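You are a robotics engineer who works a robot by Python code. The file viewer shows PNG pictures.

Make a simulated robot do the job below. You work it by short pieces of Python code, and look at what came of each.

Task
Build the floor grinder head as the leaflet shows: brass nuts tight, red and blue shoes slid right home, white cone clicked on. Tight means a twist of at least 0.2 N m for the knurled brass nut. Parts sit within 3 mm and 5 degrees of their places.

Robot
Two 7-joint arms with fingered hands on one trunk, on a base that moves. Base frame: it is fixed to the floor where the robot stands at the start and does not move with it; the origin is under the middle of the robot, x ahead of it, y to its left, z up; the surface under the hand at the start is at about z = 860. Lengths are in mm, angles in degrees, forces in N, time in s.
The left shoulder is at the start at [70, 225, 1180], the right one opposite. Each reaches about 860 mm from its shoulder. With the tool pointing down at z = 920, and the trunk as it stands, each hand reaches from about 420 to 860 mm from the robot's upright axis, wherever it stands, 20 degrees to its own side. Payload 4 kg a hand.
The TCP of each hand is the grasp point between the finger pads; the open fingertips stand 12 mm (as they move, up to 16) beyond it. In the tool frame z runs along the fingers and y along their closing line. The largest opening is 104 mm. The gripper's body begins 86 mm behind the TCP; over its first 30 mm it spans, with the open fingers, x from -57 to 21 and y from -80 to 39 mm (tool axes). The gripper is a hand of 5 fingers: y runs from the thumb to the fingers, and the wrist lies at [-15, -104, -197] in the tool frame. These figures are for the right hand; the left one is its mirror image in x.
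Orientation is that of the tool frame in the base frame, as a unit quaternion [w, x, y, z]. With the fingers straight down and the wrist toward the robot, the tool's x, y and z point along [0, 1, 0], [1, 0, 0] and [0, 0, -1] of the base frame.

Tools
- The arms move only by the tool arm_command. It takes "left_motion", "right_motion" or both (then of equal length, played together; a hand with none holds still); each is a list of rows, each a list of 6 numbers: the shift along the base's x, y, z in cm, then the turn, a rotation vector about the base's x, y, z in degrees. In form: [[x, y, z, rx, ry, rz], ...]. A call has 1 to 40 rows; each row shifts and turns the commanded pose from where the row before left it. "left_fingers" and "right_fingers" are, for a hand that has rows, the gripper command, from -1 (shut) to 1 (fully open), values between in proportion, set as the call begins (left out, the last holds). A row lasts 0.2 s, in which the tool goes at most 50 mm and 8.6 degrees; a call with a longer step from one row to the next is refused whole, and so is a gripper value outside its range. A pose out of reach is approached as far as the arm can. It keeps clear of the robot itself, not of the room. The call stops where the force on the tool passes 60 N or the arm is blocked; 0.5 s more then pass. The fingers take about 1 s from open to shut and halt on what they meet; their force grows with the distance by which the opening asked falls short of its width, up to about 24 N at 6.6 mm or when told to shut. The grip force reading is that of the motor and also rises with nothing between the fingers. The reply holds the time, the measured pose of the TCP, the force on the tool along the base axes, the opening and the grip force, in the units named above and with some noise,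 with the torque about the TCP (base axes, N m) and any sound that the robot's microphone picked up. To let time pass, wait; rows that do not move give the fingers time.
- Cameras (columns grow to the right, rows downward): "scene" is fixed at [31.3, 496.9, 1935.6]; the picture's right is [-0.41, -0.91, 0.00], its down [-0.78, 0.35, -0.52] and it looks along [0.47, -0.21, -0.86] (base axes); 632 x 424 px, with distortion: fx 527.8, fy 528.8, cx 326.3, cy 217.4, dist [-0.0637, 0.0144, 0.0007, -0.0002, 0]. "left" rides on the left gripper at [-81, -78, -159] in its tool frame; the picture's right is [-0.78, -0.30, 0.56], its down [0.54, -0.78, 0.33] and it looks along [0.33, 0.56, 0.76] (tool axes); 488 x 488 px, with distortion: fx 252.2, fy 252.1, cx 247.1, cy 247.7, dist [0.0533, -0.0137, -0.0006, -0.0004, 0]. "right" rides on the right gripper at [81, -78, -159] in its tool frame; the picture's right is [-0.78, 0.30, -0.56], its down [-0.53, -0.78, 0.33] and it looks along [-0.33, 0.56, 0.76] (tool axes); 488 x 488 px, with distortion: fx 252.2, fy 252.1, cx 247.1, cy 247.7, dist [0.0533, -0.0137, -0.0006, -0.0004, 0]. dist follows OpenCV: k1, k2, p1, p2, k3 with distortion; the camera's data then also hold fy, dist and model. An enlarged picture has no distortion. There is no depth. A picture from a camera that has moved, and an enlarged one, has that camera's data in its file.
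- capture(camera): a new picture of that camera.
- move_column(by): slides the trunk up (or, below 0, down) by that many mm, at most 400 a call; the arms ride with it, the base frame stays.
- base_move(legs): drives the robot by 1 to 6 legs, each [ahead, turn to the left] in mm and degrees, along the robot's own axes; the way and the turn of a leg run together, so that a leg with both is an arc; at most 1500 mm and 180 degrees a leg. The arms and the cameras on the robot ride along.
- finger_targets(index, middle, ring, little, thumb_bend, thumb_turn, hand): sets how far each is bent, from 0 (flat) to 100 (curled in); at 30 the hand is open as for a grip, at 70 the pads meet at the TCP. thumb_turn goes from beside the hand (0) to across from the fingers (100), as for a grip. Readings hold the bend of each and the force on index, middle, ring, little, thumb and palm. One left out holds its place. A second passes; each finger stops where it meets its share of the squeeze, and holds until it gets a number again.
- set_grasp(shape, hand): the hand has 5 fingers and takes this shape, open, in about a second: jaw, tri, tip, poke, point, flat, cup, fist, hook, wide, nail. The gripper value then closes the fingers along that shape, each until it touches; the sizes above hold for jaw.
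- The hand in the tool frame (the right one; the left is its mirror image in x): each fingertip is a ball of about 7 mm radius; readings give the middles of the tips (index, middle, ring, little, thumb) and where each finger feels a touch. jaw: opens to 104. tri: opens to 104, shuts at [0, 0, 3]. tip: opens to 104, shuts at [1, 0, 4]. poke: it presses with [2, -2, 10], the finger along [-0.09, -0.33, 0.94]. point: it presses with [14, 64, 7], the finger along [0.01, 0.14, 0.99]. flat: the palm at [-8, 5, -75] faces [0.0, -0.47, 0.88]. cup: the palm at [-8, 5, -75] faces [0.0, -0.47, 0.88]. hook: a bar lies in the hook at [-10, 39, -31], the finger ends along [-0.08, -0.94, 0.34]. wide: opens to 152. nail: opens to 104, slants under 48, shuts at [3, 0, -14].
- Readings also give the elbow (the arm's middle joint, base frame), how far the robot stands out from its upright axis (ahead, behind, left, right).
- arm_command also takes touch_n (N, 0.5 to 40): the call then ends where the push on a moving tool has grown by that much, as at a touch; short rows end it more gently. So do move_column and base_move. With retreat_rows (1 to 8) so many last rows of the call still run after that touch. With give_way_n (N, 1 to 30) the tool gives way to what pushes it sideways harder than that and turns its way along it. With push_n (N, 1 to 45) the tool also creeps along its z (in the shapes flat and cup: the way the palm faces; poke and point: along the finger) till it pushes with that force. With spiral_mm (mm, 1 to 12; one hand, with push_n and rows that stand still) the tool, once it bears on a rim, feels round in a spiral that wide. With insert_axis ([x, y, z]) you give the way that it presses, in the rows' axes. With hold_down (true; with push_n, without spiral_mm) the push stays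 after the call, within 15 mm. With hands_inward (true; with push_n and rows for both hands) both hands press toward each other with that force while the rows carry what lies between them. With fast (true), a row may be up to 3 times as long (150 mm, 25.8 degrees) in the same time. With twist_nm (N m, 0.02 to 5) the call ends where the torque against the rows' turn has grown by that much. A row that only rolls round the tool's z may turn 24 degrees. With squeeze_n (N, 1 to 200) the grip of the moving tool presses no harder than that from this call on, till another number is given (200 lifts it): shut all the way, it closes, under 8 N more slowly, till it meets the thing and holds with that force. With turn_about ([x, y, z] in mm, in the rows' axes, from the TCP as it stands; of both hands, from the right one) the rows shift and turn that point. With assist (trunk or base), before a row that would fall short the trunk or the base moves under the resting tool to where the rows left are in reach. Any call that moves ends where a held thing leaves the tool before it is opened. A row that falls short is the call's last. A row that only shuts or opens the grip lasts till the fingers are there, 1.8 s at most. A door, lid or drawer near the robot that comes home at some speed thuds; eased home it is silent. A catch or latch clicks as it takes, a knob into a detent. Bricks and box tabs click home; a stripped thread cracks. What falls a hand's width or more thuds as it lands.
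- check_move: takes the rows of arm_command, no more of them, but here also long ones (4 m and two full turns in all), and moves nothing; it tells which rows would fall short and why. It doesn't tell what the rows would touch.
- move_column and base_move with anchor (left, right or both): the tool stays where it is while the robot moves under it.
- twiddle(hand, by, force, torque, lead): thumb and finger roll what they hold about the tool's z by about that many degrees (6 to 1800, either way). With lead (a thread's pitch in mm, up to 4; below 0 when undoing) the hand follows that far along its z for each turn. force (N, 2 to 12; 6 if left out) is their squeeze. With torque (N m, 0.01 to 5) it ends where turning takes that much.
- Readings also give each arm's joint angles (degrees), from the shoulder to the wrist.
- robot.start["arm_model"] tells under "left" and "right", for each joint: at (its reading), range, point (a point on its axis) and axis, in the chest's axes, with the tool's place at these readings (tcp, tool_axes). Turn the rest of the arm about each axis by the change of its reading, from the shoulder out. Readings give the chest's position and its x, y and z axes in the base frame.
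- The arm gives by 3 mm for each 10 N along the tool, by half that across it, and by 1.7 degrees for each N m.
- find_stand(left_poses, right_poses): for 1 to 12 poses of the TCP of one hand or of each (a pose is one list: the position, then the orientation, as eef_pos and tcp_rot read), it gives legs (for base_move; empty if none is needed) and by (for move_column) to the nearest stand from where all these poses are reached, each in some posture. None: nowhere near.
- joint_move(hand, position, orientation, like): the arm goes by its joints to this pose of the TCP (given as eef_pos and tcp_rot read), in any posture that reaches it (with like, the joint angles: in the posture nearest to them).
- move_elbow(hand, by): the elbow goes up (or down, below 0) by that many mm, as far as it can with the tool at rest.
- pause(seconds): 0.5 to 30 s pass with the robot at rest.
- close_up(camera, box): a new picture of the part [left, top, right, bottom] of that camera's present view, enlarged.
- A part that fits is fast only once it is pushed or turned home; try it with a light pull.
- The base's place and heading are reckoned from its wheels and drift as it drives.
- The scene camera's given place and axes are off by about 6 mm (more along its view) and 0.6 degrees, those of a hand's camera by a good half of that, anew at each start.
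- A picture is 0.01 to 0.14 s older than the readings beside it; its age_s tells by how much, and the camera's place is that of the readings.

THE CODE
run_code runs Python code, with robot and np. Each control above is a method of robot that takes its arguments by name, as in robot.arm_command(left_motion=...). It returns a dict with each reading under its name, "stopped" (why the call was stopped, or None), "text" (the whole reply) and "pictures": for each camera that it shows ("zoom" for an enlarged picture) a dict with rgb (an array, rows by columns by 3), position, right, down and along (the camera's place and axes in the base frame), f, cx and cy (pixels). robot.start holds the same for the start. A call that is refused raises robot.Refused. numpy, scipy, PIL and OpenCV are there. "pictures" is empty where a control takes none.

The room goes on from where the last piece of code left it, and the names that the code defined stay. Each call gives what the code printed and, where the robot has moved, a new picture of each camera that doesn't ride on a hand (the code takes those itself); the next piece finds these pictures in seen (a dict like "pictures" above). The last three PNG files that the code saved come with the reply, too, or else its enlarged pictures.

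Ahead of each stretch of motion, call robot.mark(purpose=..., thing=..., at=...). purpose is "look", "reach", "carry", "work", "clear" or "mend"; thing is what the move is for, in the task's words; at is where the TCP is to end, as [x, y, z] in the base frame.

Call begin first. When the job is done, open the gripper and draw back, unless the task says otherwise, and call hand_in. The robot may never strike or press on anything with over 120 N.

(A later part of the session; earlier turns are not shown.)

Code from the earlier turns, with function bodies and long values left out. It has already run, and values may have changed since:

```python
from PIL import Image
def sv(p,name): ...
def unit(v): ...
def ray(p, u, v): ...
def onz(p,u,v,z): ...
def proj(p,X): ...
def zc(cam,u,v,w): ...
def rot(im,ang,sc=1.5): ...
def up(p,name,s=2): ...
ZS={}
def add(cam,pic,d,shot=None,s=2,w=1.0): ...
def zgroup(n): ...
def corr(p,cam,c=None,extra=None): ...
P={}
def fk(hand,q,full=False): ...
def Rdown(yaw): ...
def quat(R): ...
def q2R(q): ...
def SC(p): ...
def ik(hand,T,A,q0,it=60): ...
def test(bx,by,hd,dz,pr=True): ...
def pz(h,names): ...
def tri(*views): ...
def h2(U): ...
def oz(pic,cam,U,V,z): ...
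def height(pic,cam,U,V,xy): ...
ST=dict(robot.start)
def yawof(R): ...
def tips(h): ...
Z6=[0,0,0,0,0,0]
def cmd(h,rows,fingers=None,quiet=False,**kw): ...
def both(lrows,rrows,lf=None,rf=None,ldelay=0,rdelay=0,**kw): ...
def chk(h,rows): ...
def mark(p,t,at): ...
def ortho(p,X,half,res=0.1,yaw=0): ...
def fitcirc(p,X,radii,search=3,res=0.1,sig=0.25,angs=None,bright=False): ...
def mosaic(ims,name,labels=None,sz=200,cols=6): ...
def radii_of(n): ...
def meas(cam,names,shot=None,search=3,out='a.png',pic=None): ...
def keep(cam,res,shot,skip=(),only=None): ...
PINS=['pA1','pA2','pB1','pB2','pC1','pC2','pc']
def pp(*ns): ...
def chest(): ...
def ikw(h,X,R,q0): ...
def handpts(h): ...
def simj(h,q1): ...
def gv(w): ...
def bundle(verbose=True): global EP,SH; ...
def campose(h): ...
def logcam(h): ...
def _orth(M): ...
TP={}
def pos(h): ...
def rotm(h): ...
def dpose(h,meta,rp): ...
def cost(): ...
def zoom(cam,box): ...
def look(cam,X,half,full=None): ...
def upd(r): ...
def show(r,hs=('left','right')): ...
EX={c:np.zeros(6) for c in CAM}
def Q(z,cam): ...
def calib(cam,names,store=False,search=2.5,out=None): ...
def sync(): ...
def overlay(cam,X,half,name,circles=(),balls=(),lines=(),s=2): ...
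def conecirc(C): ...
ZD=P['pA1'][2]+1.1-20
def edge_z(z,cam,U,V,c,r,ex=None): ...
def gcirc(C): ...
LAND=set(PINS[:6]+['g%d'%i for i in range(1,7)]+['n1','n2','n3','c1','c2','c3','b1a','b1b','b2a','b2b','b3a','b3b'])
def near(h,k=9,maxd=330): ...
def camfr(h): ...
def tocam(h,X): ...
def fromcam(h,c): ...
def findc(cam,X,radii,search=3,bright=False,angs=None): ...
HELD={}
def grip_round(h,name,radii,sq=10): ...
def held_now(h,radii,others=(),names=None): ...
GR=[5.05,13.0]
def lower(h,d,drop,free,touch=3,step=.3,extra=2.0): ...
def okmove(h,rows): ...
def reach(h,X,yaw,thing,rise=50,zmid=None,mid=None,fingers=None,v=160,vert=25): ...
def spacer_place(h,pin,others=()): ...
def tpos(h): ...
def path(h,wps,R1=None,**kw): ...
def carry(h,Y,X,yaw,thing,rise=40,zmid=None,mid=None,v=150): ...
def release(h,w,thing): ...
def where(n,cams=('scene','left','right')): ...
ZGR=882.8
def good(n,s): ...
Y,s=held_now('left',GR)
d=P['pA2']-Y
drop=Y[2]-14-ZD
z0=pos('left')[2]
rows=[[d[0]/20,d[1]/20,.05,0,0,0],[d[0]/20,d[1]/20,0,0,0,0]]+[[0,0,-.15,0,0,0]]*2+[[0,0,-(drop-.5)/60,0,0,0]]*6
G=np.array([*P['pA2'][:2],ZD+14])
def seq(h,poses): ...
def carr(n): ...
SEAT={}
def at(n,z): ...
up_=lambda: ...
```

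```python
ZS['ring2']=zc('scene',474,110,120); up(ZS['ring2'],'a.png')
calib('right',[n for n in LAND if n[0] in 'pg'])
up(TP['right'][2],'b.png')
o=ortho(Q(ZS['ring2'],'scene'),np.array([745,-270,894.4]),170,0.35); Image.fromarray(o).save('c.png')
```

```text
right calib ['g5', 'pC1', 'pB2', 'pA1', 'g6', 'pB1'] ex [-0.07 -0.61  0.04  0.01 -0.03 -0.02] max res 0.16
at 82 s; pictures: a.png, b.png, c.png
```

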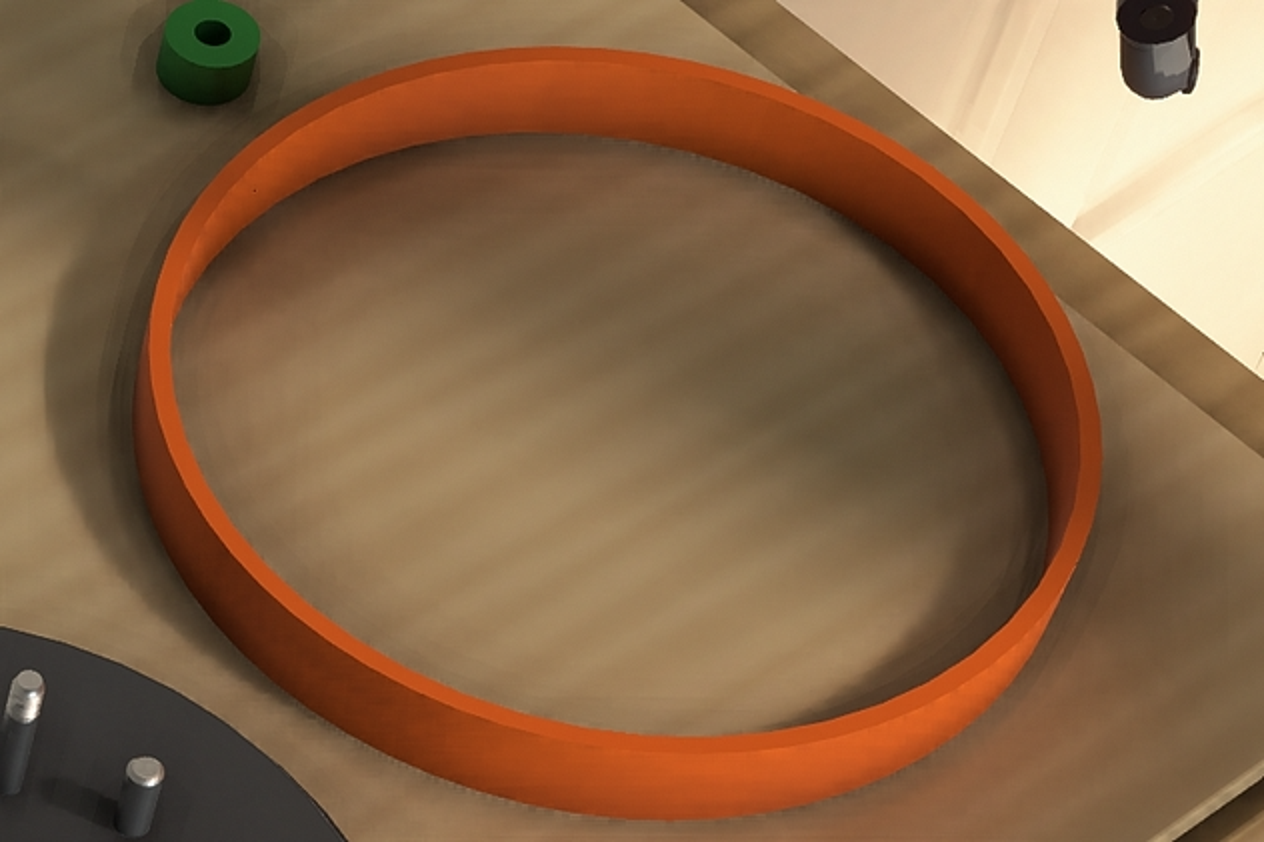

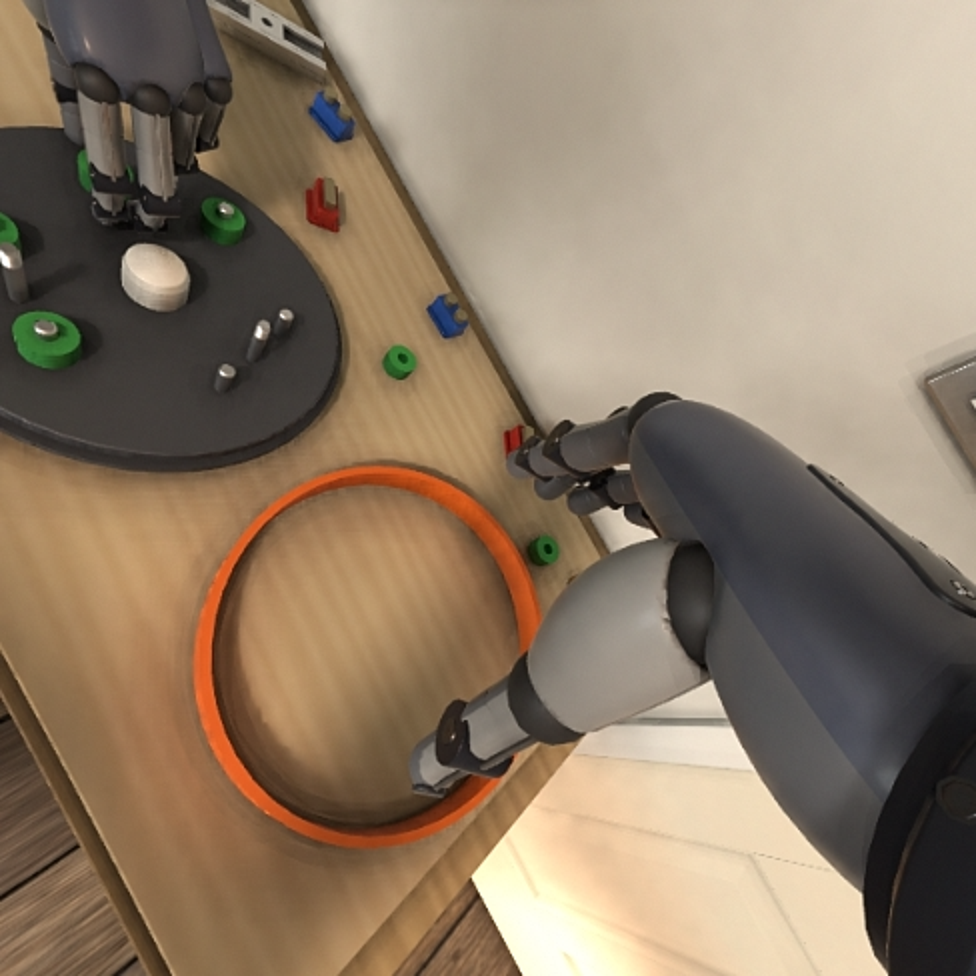

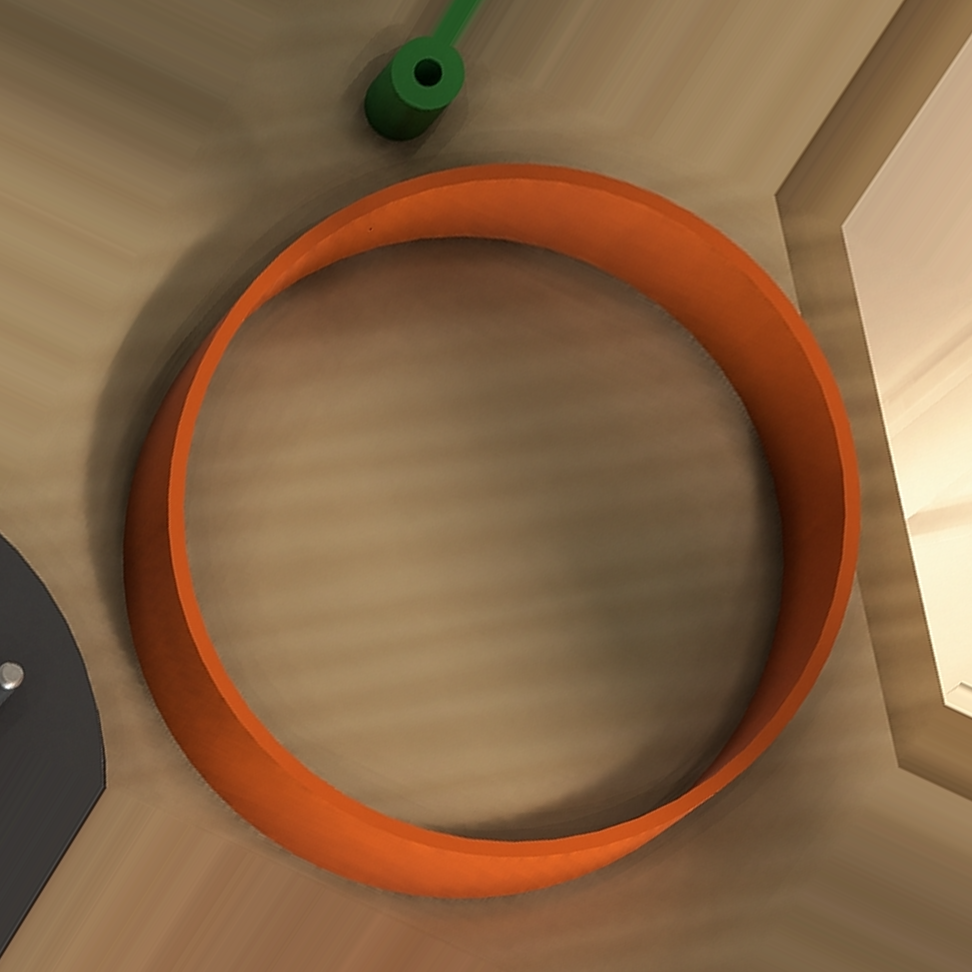

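```python
assert where('g5')
X=np.array([*P['g5'][:2],ZGR+.3]); mark('reach','green spacer',X)
r=upd(robot.set_grasp(shape='tri',hand='right'))
calib('left',near('left')); calib('right',[n for n in LAND if n[0] in 'pg'])
pl=tpos('left')
lrows=path('left',[pl+[0,2,55],[660,150,985],[672,213,990]],Rdown(-32),v=130,rfrac=(.25,1))
rrows=path('right',[[775,-140,1010],X+[-2,-3,55],X+[0,0,25],X],Rdown(10),v=135,rfrac=(0,.75))
okmove('left',lrows); okmove('right',rrows)
r=both(lrows,rrows+[Z6],rf=gv(38))
calib('right',near('right'),True); calib('left',near('left',12),True)
overlay('right',pos('right'),45,'a.png',circles=gcirc(P['g5']),balls=[(t+tpos('right')-pos('right'),6.6) for t in tips('right')[[0,1,4]]]);
up(TP['left'][2],'b.png')
```

```text
g5 seen by scene [-0.1  0. ]
left calib ['pA2', 'pC2', 'n2', 'pC1', 'pB2'] ex [ 0.29 -1.9  -0.66  0.14  0.04 -0.01] max res 0.18
right calib ['g5', 'pC1', 'pB2', 'pA1', 'g6', 'pB1'] ex [ 0.01 -0.61 -0.01  0.02 -0.04 -0.02] max res 0.14
t 86.1 stopped None
  left [673.3 213.3 989.8] yaw -32.2 z [-0.003  0.003] F [0.7, 0.8, 0.7] T [0.01, 0.02, 0.02] w 40.9 ff [0.0, 0.0, 0.1, 0.0, 0.1, 0.0] q [ 71  49 -64 106  71 -69  16]
  right [817.8 -61.3 884.3] yaw 10.1 z [0.    0.005] F [0.0, 0.0, 0.4] T [-0.02, 0.0, 0.0] w 36.9 ff [0.1, 0.0, 0.0, 0.0, 0.0, 0.0] q [ 65  26 -67  77  41 -67  43]
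right calib ['g5', 'b3b', 'b3a', 'pB1'] ex [ 0.71  0.19 -0.13 -0.    0.    0.06] max res 0.20
left calib ['c3', 'c1', 'pA2', 'pA1'] ex [-0.4   0.15  0.43  0.02  0.02  0.05] max res 0.19
at 86 s; pictures: scene, a.png, b.png
```

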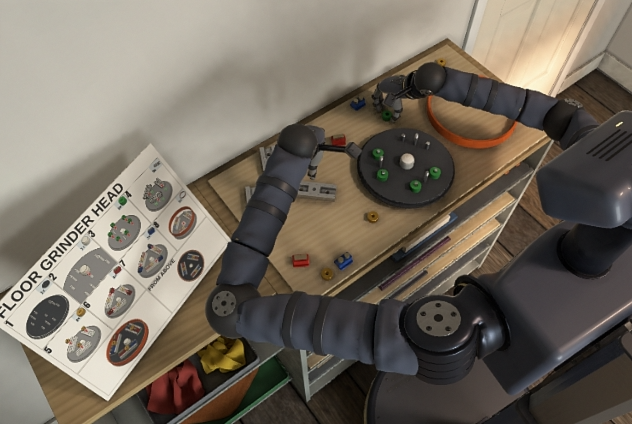

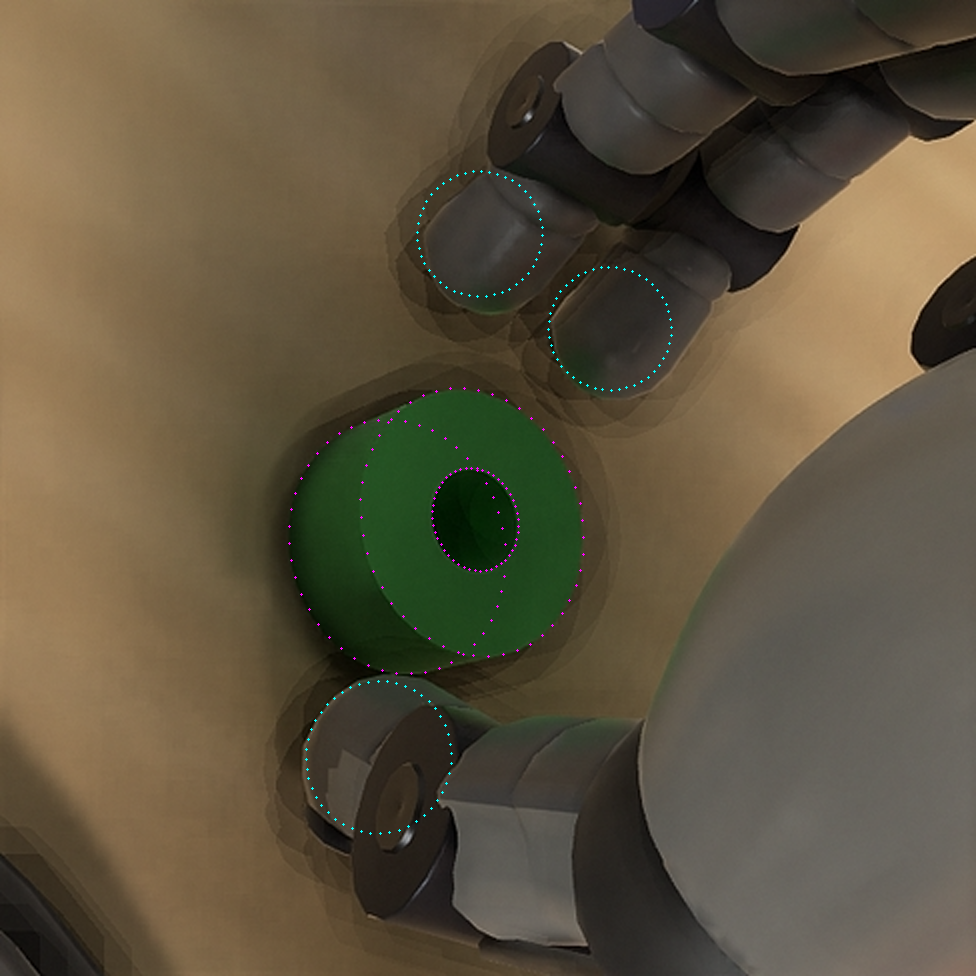

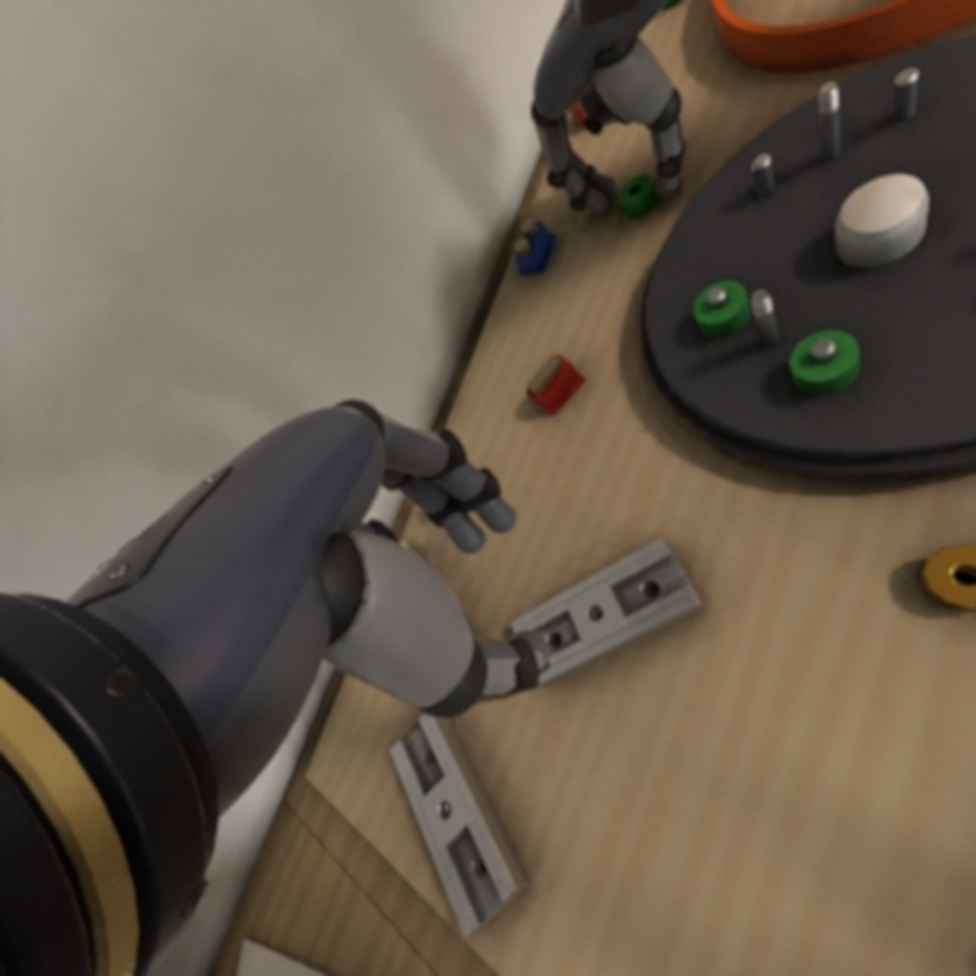

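```python
def carry(h,Y,X,yaw,thing,rise=40,zmid=None,mid=None,v=140,dwell=2):
    p0=tpos(h); off=Rdown(yaw)@rotm(h).T@(Y-p0); H=X-off; mark('carry',thing,H); u=unit((H-p0)*[1,1,0])
    m=(p0+H)/2 if mid is None else np.array([*mid,0.]); m[2]=zmid or H[2]+24
    rows=path(h,[p0+[0,0,rise]+u*2,m,H+[0,0,16]-u*5,H+[0,0,6],H],Rdown(yaw),v=v,rfrac=(.1,.8)); okmove(h,rows)
    return cmd(h,rows+[Z6]*dwell)
Y=grip_round('right','g5',GR)
carry('right',Y,P['pB1']+[0,0,25],-15,'green spacer',rise=45,v=110,zmid=953)
ok=spacer_place('right','pB1',('left','scene')); print(ok)
```

```text
right calib ['b3b', 'b3a', 'pB1'] ex [ 0.63  0.16 -0.14  0.02 -0.    0.05] max res 0.11
part-TCP [-2.1 -0.2 -0.9] score 0.64
t 87.4 stopped None
  right [817.7 -61.5 884.8] yaw 10.1 z [0.001 0.005] F [-1.0, -0.3, -0.8] T [0.0, -0.02, 0.04] w 20.2 ff [0.7, 0.8, 0.0, 0.0, 1.8, 0.1] q [ 65  26 -67  77  41 -67  43]
  | left_mean force: [0.11, 0.18, -0.1]
  | right_mean force: [-0.04, 0.28, -0.09]
  | right_touch: [[7.4, 11.4, 4.5], [-5.3, 9.7, 3.4], -, -, [0.8, -12.9, 2.8]]
right calib ['b3b', 'b3a', 'pB1'] ex [ 0.68  0.16 -0.74  0.03  0.02  0.07] max res 0.12
held part-TCP [-0.4  0.6 -1.4] score 0.62
t 89.6 stopped None
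  right [711.7 -49.4 942. ] yaw -15.0 z [-0.005 -0.008] F [-0.2, 0.0, 0.5] T [0.01, -0.01, 0.0] w 18.6 ff [4.2, 2.1, 0.0, 0.0, 6.2, 0.1] q [  66   26  -68  102   34 -102   80]
  | left_mean force: [-0.25, 0.26, 0.2]
  | right_mean force: [0.15, -0.11, 0.11]
  | right_touch: [[7.7, 11.9, 4.1], [-5.0, 9.7, 2.2], -, -, [1.4, -12.5, 3.5]]
right calib ['pB2', 'pA1', 'pA2', 'b3a', 'b3b'] ex [ 0.74  0.56 -1.21  0.08  0.07  0.03] max res 0.16
in-hand shift [1.02 0.17 0.  ] score 0.60
left calib ['pA2', 'pB2', 'pA1'] ex [-0.15  0.02  0.07  0.01  0.01 -0.01] max res 0.09
  left [ 0.05 -0.02  0.  ] score 0.48
  scene [-0.05 -0.33  0.  ] score 0.46
to pin [  1.12  -0.61 -24.79]
t 91.3 stopped stopped in row 6 (right hand): the force on the tool changed by as much as was asked; the commanded pose now lies on the row's line, as far along as the tool got
  right [712.  -49.6 929.7] yaw -15.0 z [-0.007 -0.007] F [-0.7, 1.1, 0.5] T [0.03, 0.0, 0.0] w 17.9 ff [5.0, 2.7, 0.1, 0.0, 8.9, 0.1] q [  65   27  -68  102   33 -100   80]
  | right_touch: [[7.8, 11.7, 3.9], [-6.4, 10.3, 3.6], -, -, [0.9, -10.8, 3.0]]
  | stopped in row 6 (right hand): the force on the tool changed by as much as was asked; the commanded pose now lies on the row's line, as far along as the tool got
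sank 12.3 of 29.7
right calib ['pB2', 'pA1', 'pA2', 'b3a', 'b3b'] ex [ 1.51  0.44 -0.57  0.06  0.06  0.05] max res 0.16
False
at 91 s; pictures: scene, c.png, a.png
```

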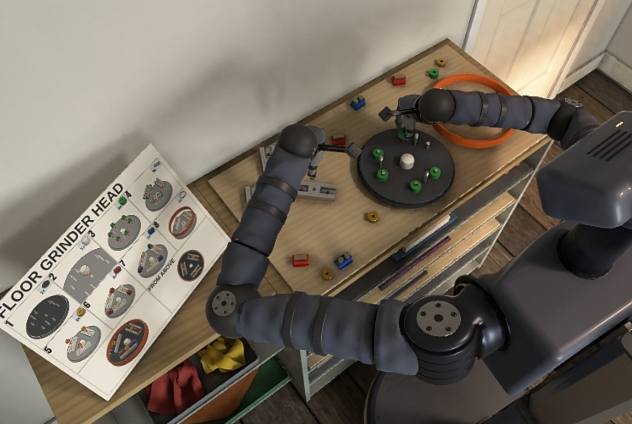

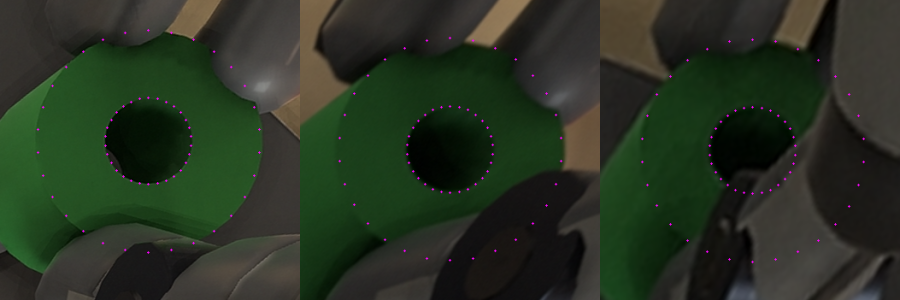

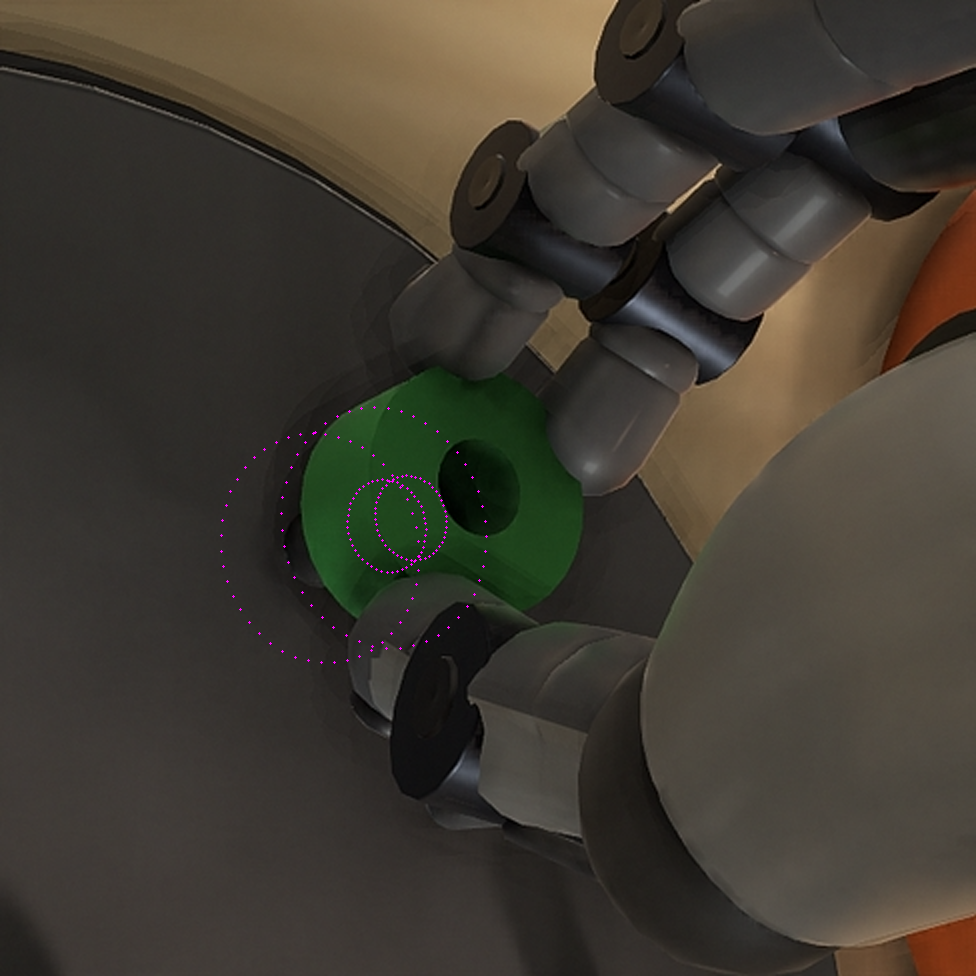

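```python
Y,s=held_now('right',GR,('left','scene')); d=P['pB1']-Y; print(d)
overlay('right',pos('right'),35,'a.png',circles=gcirc(Y)+[(P['pB1'],4.5)]);
overlay('left',pos('right'),35,'b.png',circles=gcirc(Y)+[(P['pB1'],4.5),(P['pB1']-[0,0,18.9],4.5)]);
```

```text
right calib ['pB2', 'pA1', 'pA2', 'b3a', 'b3b'] ex [ 1.51  0.43 -0.58  0.07  0.06  0.05] max res 0.16
in-hand shift [ 1.52 -0.1   0.  ] score 0.56
left calib ['pA2', 'pB2', 'pA1'] ex [-0.11  0.05  0.04  0.01  0.01 -0.  ] max res 0.08
  left [ 0.1  -0.08  0.  ] score 0.45
  scene [-0.17 -0.38  0.  ] score 0.42
[ -0.88813889  -0.06149153 -13.16062034]
at 91 s; pictures: c.png, a.png, b.png
```

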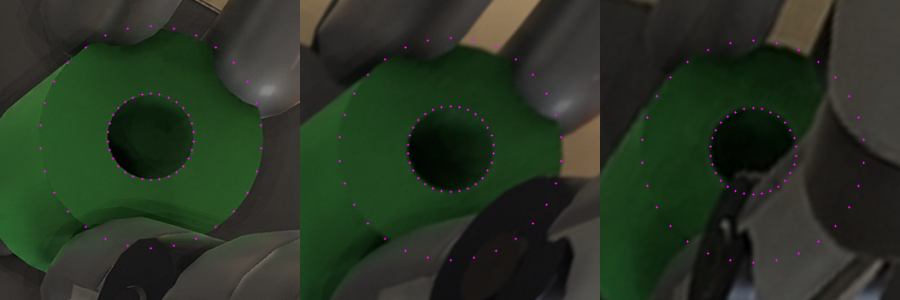

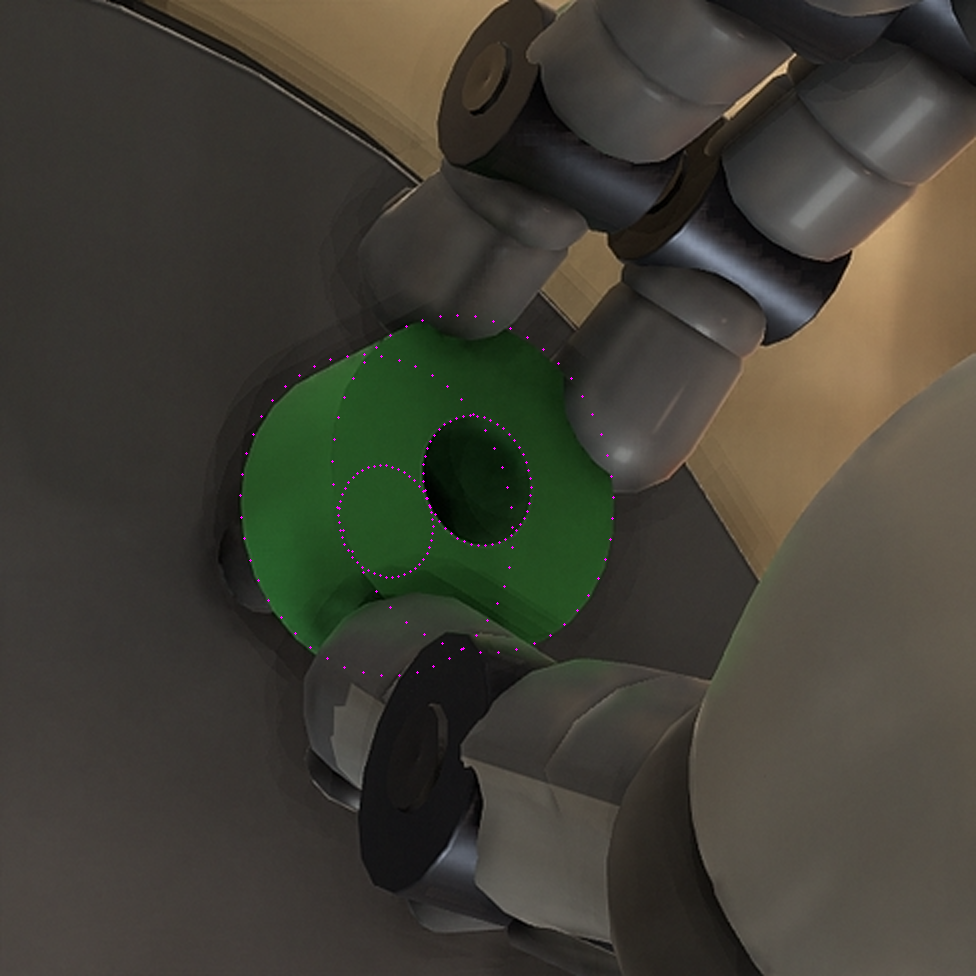

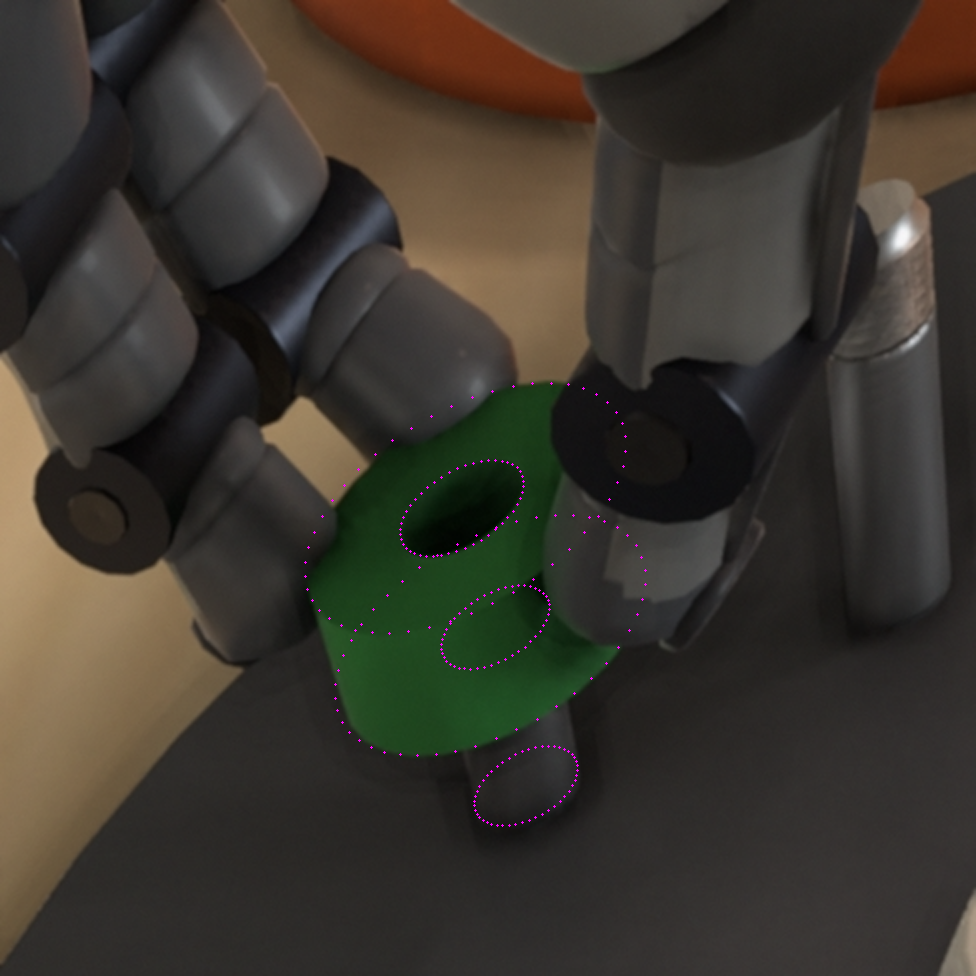

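```python
drop=Y[2]-14-ZD; z0=pos('right')[2]; mark('carry','green spacer',pos('right')+[-.7,0,-drop])
rows=[[-.07,0,-.1,0,0,0]]+[[0,0,-(drop+.5)/60,0,0,0]]*6
r=cmd('right',rows,touch_n=5); print('sank',z0-pos('right')[2],drop)
calib('right',near('right')); G=np.array([*P['pB1'][:2],ZD+14])
overlay('right',pos('right'),45,'a.png',circles=gcirc(G)+[(P['pB1'],4.5)]);
```

```text
t 93.2 stopped None
  right [712.4 -49.9 910.5] yaw -15.0 z [-0.007 -0.006] F [-0.6, 1.9, 1.4] T [0.01, -0.04, -0.01] w 18.5 ff [6.2, 2.3, 0.1, 0.1, 9.6, 0.0] q [ 64  27 -69 101  31 -98  80]
  | right_touch: [[8.1, 11.9, 4.1], [-6.5, 8.7, 2.6], -, -, [1.5, -12.3, 3.0]]
sank 19.200000000000045 18.06062033605633
right calib ['pB1', 'pB2', 'pA1', 'pA2', 'b3a', 'b3b'] ex [ 0.76  0.24 -0.12  0.04 -0.    0.04] max res 0.09
at 93 s; pictures: scene, a.png
```

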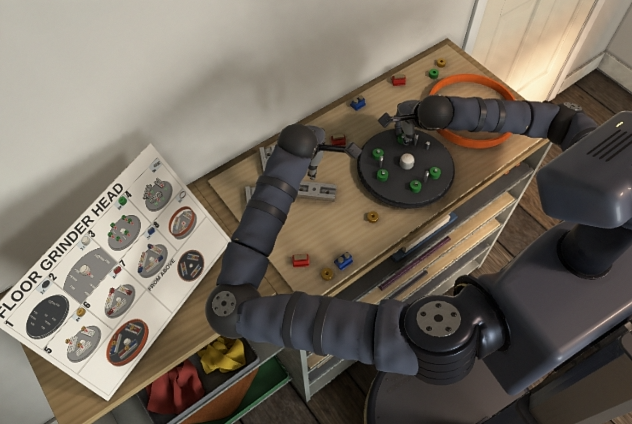

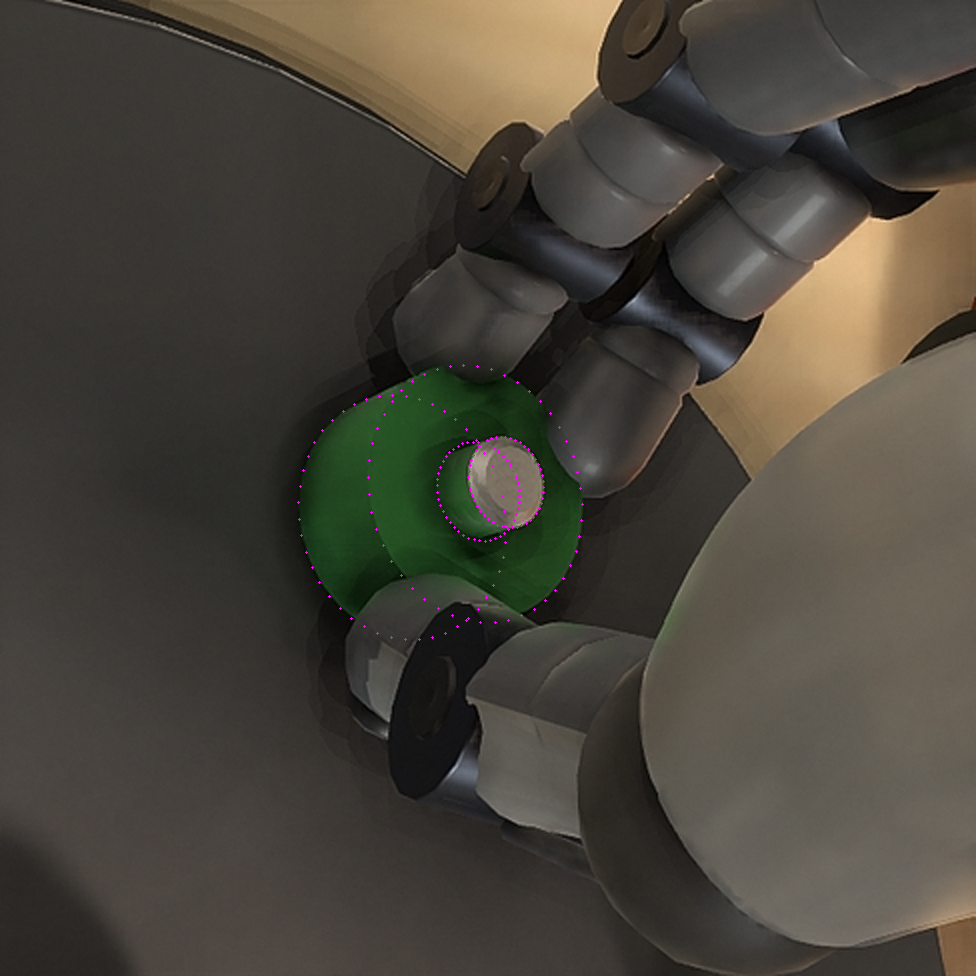

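```python
release('right',37,'green spacer')
assert where('g6')
X=np.array([*P['g6'][:2],ZGR+.3]); mark('reach','green spacer',X)
p0=tpos('right')
rows=path('right',[p0+[1,-1,52],[805,-160,965],X+[-3,3,52],X+[0,0,32]],Rdown(-40),v=140,rfrac=(.15,.85)); okmove('right',rows)
r=cmd('right',rows+[Z6]*2)
calib('right',['g6','n3','b3a','b3b'],True)
th=np.radians(np.arange(-30,40,1.)); RING=np.array([736.4,-280,895.4])
overlay('right',P['g6']+[0,0,12],65,'a.png',circles=gcirc(P['g6'])+[(RING,121)],balls=[(t+tpos('right')-pos('right'),6.6) for t in tips('right')[[0,1,4]]]);
print(X-tpos('right'))
```

```text
right calib ['pB1', 'pB2', 'pA1', 'pA2', 'b3a', 'b3b'] ex [ 1.46 -0.02 -0.19  0.01  0.1   0.12] max res 0.14
g6 seen by scene [-0.1  0.4]
t 97.8 stopped None
  right [ 898.5 -257.2  915.1] yaw -40.0 z [0.005 0.001] F [-0.2, 0.6, 1.0] T [-0.01, 0.01, 0.04] w 36.0 ff [0.1, 0.0, 0.0, 0.1, 0.0, 0.0] q [ 72  25 -62  50  31 -78  66]
  | left_mean force: [0.19, 0.15, 0.34]
  | right_mean force: [0.26, 0.24, 0.09]
right calib ['g6'] ex [ 1.71  0.32 -0.16  0.04 -0.06  0.03] max res 0.07
[ -1.61726739  -1.0798858  -31.78359921]
at 98 s; pictures: scene, a.png
```

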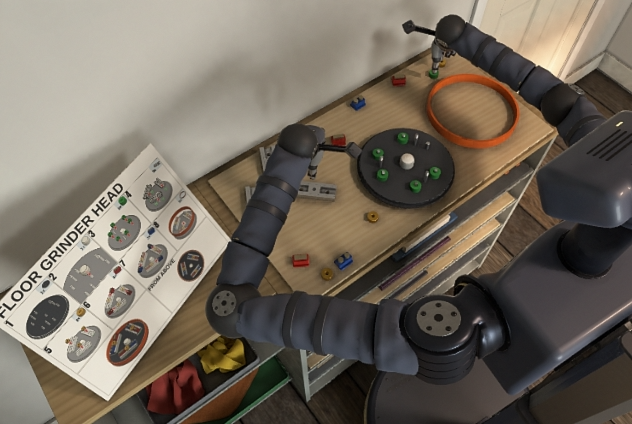

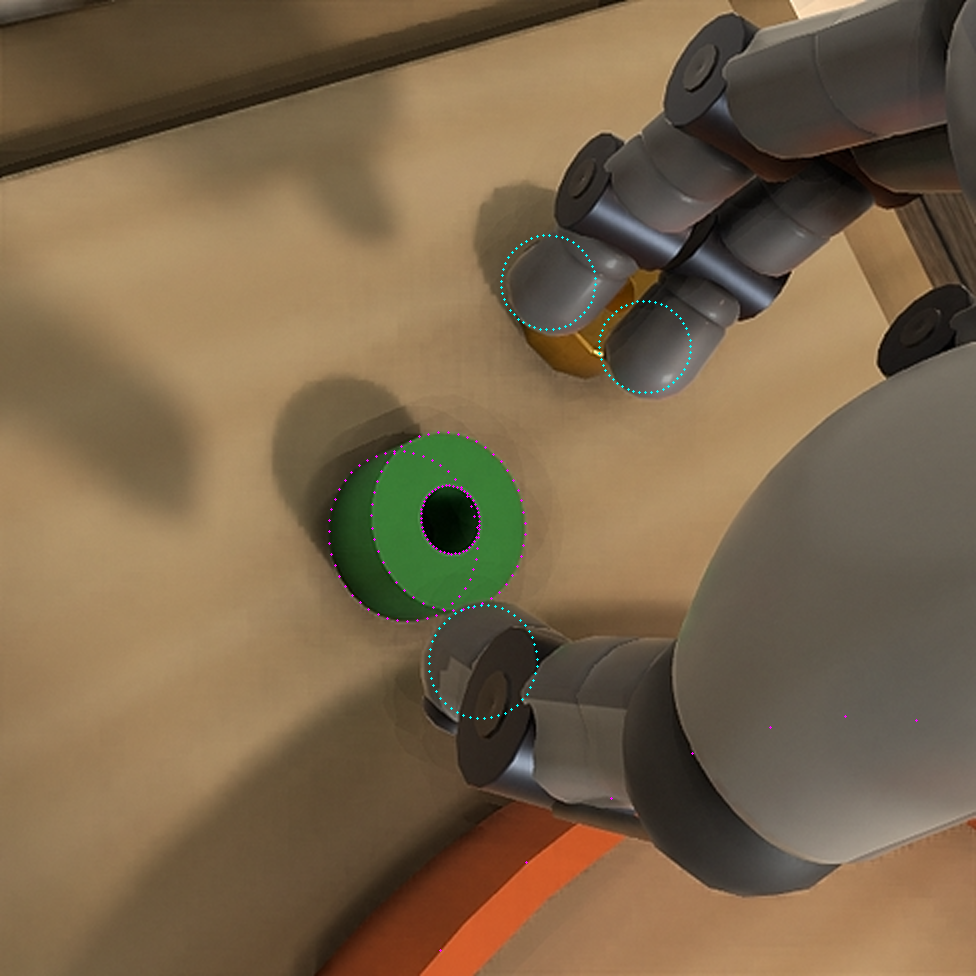

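```python
def grip_round(h,name,radii,sq=12,lands=None):
    calib(h,lands or near(h)); LAND.discard(name)
    Y,s,v,z=findc(h,P[name],radii); off=Y-tpos(h); print('part-TCP',off.round(1),'score %.2f'%s)
    if s<.45 or np.hypot(*off[:2])>3.5: Image.fromarray(TP[h][2]['rgb']).save('a.png'); raise Exception('part not between fingers')
    ex=EX[h].copy()
    r=cmd(h,[Z6],-1,squeeze_n=sq)
    if sum(ST[h+'_finger forces'][:5])<sq: r=cmd(h,[Z6]*3)
    if not calib(h,near(h)): EX[h]=ex
    Y,s,v,z=findc(h,Y,radii,4); HELD[h]=tocam(h,Y); print('held part-TCP',(Y-tpos(h)).round(1),'score %.2f'%s)
    return Y
def spacer_place(h,pin,others=()):
    Y,s=held_now(h,GR,others); X=fromcam(h,HELD[h]); d=P[pin]-Y; print('to pin',d.round(2))
    if s<.45 or np.hypot(*d[:2])>4 or np.linalg.norm(Y-X)>2.5: raise Exception('spacer not as expected')
    drop=Y[2]-14-ZD; z0=pos(h)[2]; mark('carry','green spacer',pos(h)+[d[0],d[1],-drop])
    lower(h,d*.8,drop,7,touch=4.5,extra=1.5); sank=z0-pos(h)[2]; print('sank %.1f of %.1f'%(sank,drop))
    calib(h,near(h)); G=np.array([*P[pin][:2],ZD+14])
    overlay(h,pos(h),45,'a.png',circles=gcirc(G)+[(P[pin],4.5)])
    return sank>drop-2.5
rows=path('right',[X+[.3,-.2,14],X+[.3,-.2,0]],v=45)
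r=cmd('right',rows+[Z6])
Y=grip_round('right','g6',GR,lands=['g6'])
carry('right',Y,P['pB2']+[0,0,25],-25,'green spacer',rise=50,v=140,zmid=962)
ok=spacer_place('right','pB2',('left','scene')); print(ok)
```

```text
t 99.0 stopped None
  right [ 898.3 -257.6  883.4] yaw -39.9 z [ 0.003 -0.   ] F [-0.9, -0.1, 0.4] T [0.0, 0.02, -0.02] w 36.0 ff [0.1, 0.0, 0.1, 0.0, 0.0, 0.0] q [ 70  24 -62  48  30 -75  67]
right calib ['g6'] ex [ 0.75  0.29 -0.18  0.03 -0.04  0.03] max res 0.05
part-TCP [-0.4 -0.7  0.2] score 0.83
t 100.5 stopped None
  right [ 896.5 -258.4  883.7] yaw -40.0 z [0.004 0.001] F [0.0, -0.2, -0.3] T [-0.01, -0.02, 0.02] w 18.7 ff [6.4, 6.1, 0.0, 0.1, 11.0, 0.0] q [ 70  25 -62  48  30 -75  67]
  | left_mean force: [0.08, 0.02, -0.04]
  | right_mean force: [-0.13, 0.18, 0.08]
  | right_touch: [[5.5, 11.1, 3.4], [-5.8, 11.4, 3.7], -, -, [-0.8, -11.9, 2.0]]
right no landmarks
held part-TCP [ 0.2 -1.5 -0.1] score 0.73
t 103.9 stopped None
  right [665.8 -91.4 939.7] yaw -24.9 z [0.003 0.003] F [0.9, 0.0, -0.5] T [0.03, -0.01, 0.03] w 17.9 ff [6.0, 5.8, 0.0, 0.1, 10.5, 0.0] q [  68   34  -73  114   38 -108   95]
  | left_mean force: [-0.06, 0.17, 0.17]
  | right_mean force: [-0.53, 0.09, -0.48]
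  | right_touch: [[5.3, 11.2, 3.8], [-6.0, 11.0, 3.5], -, -, [-1.5, -13.3, 2.6]]
right calib ['pB1', 'pC1', 'pA1', 'b3b', 'b3a'] ex [ 0.14  0.32 -0.04  0.04  0.05  0.04] max res 0.13
in-hand shift [-0.67 -0.2   0.  ] score 0.68
left calib ['pA2', 'pB2', 'pA1', 'pB1'] ex [-0.2   0.17  0.15 -0.02  0.02  0.01] max res 0.08
  left [ 0.62 -1.2   0.  ] score 0.50
  scene [0.55 0.08 0.  ] score 0.35
  triangulated [-0.45  1.46  2.07] [0.05, 0.05]
to pin [ -0.2    0.97 -24.28]
t 106.4 stopped None
  right [663.3 -90.2 910.5] yaw -24.8 z [0.002 0.002] F [0.6, -1.7, 0.0] T [-0.01, 0.0, -0.03] w 17.2 ff [6.8, 6.3, 0.1, 0.0, 10.4, 0.1] q [  65   34  -74  113   34 -105   96]
  | right_touch: [[5.3, 11.6, 3.4], [-5.6, 10.7, 3.8], -, -, [-0.8, -12.4, 2.2]]
sank 29.2 of 29.2
right calib ['pB2', 'pB1', 'pC1', 'pA1', 'b3b', 'b3a'] ex [ 2.47 -0.12 -0.93  0.02  0.05  0.07] max res 0.11
True
at 106 s; pictures: scene, c.png, a.png
```

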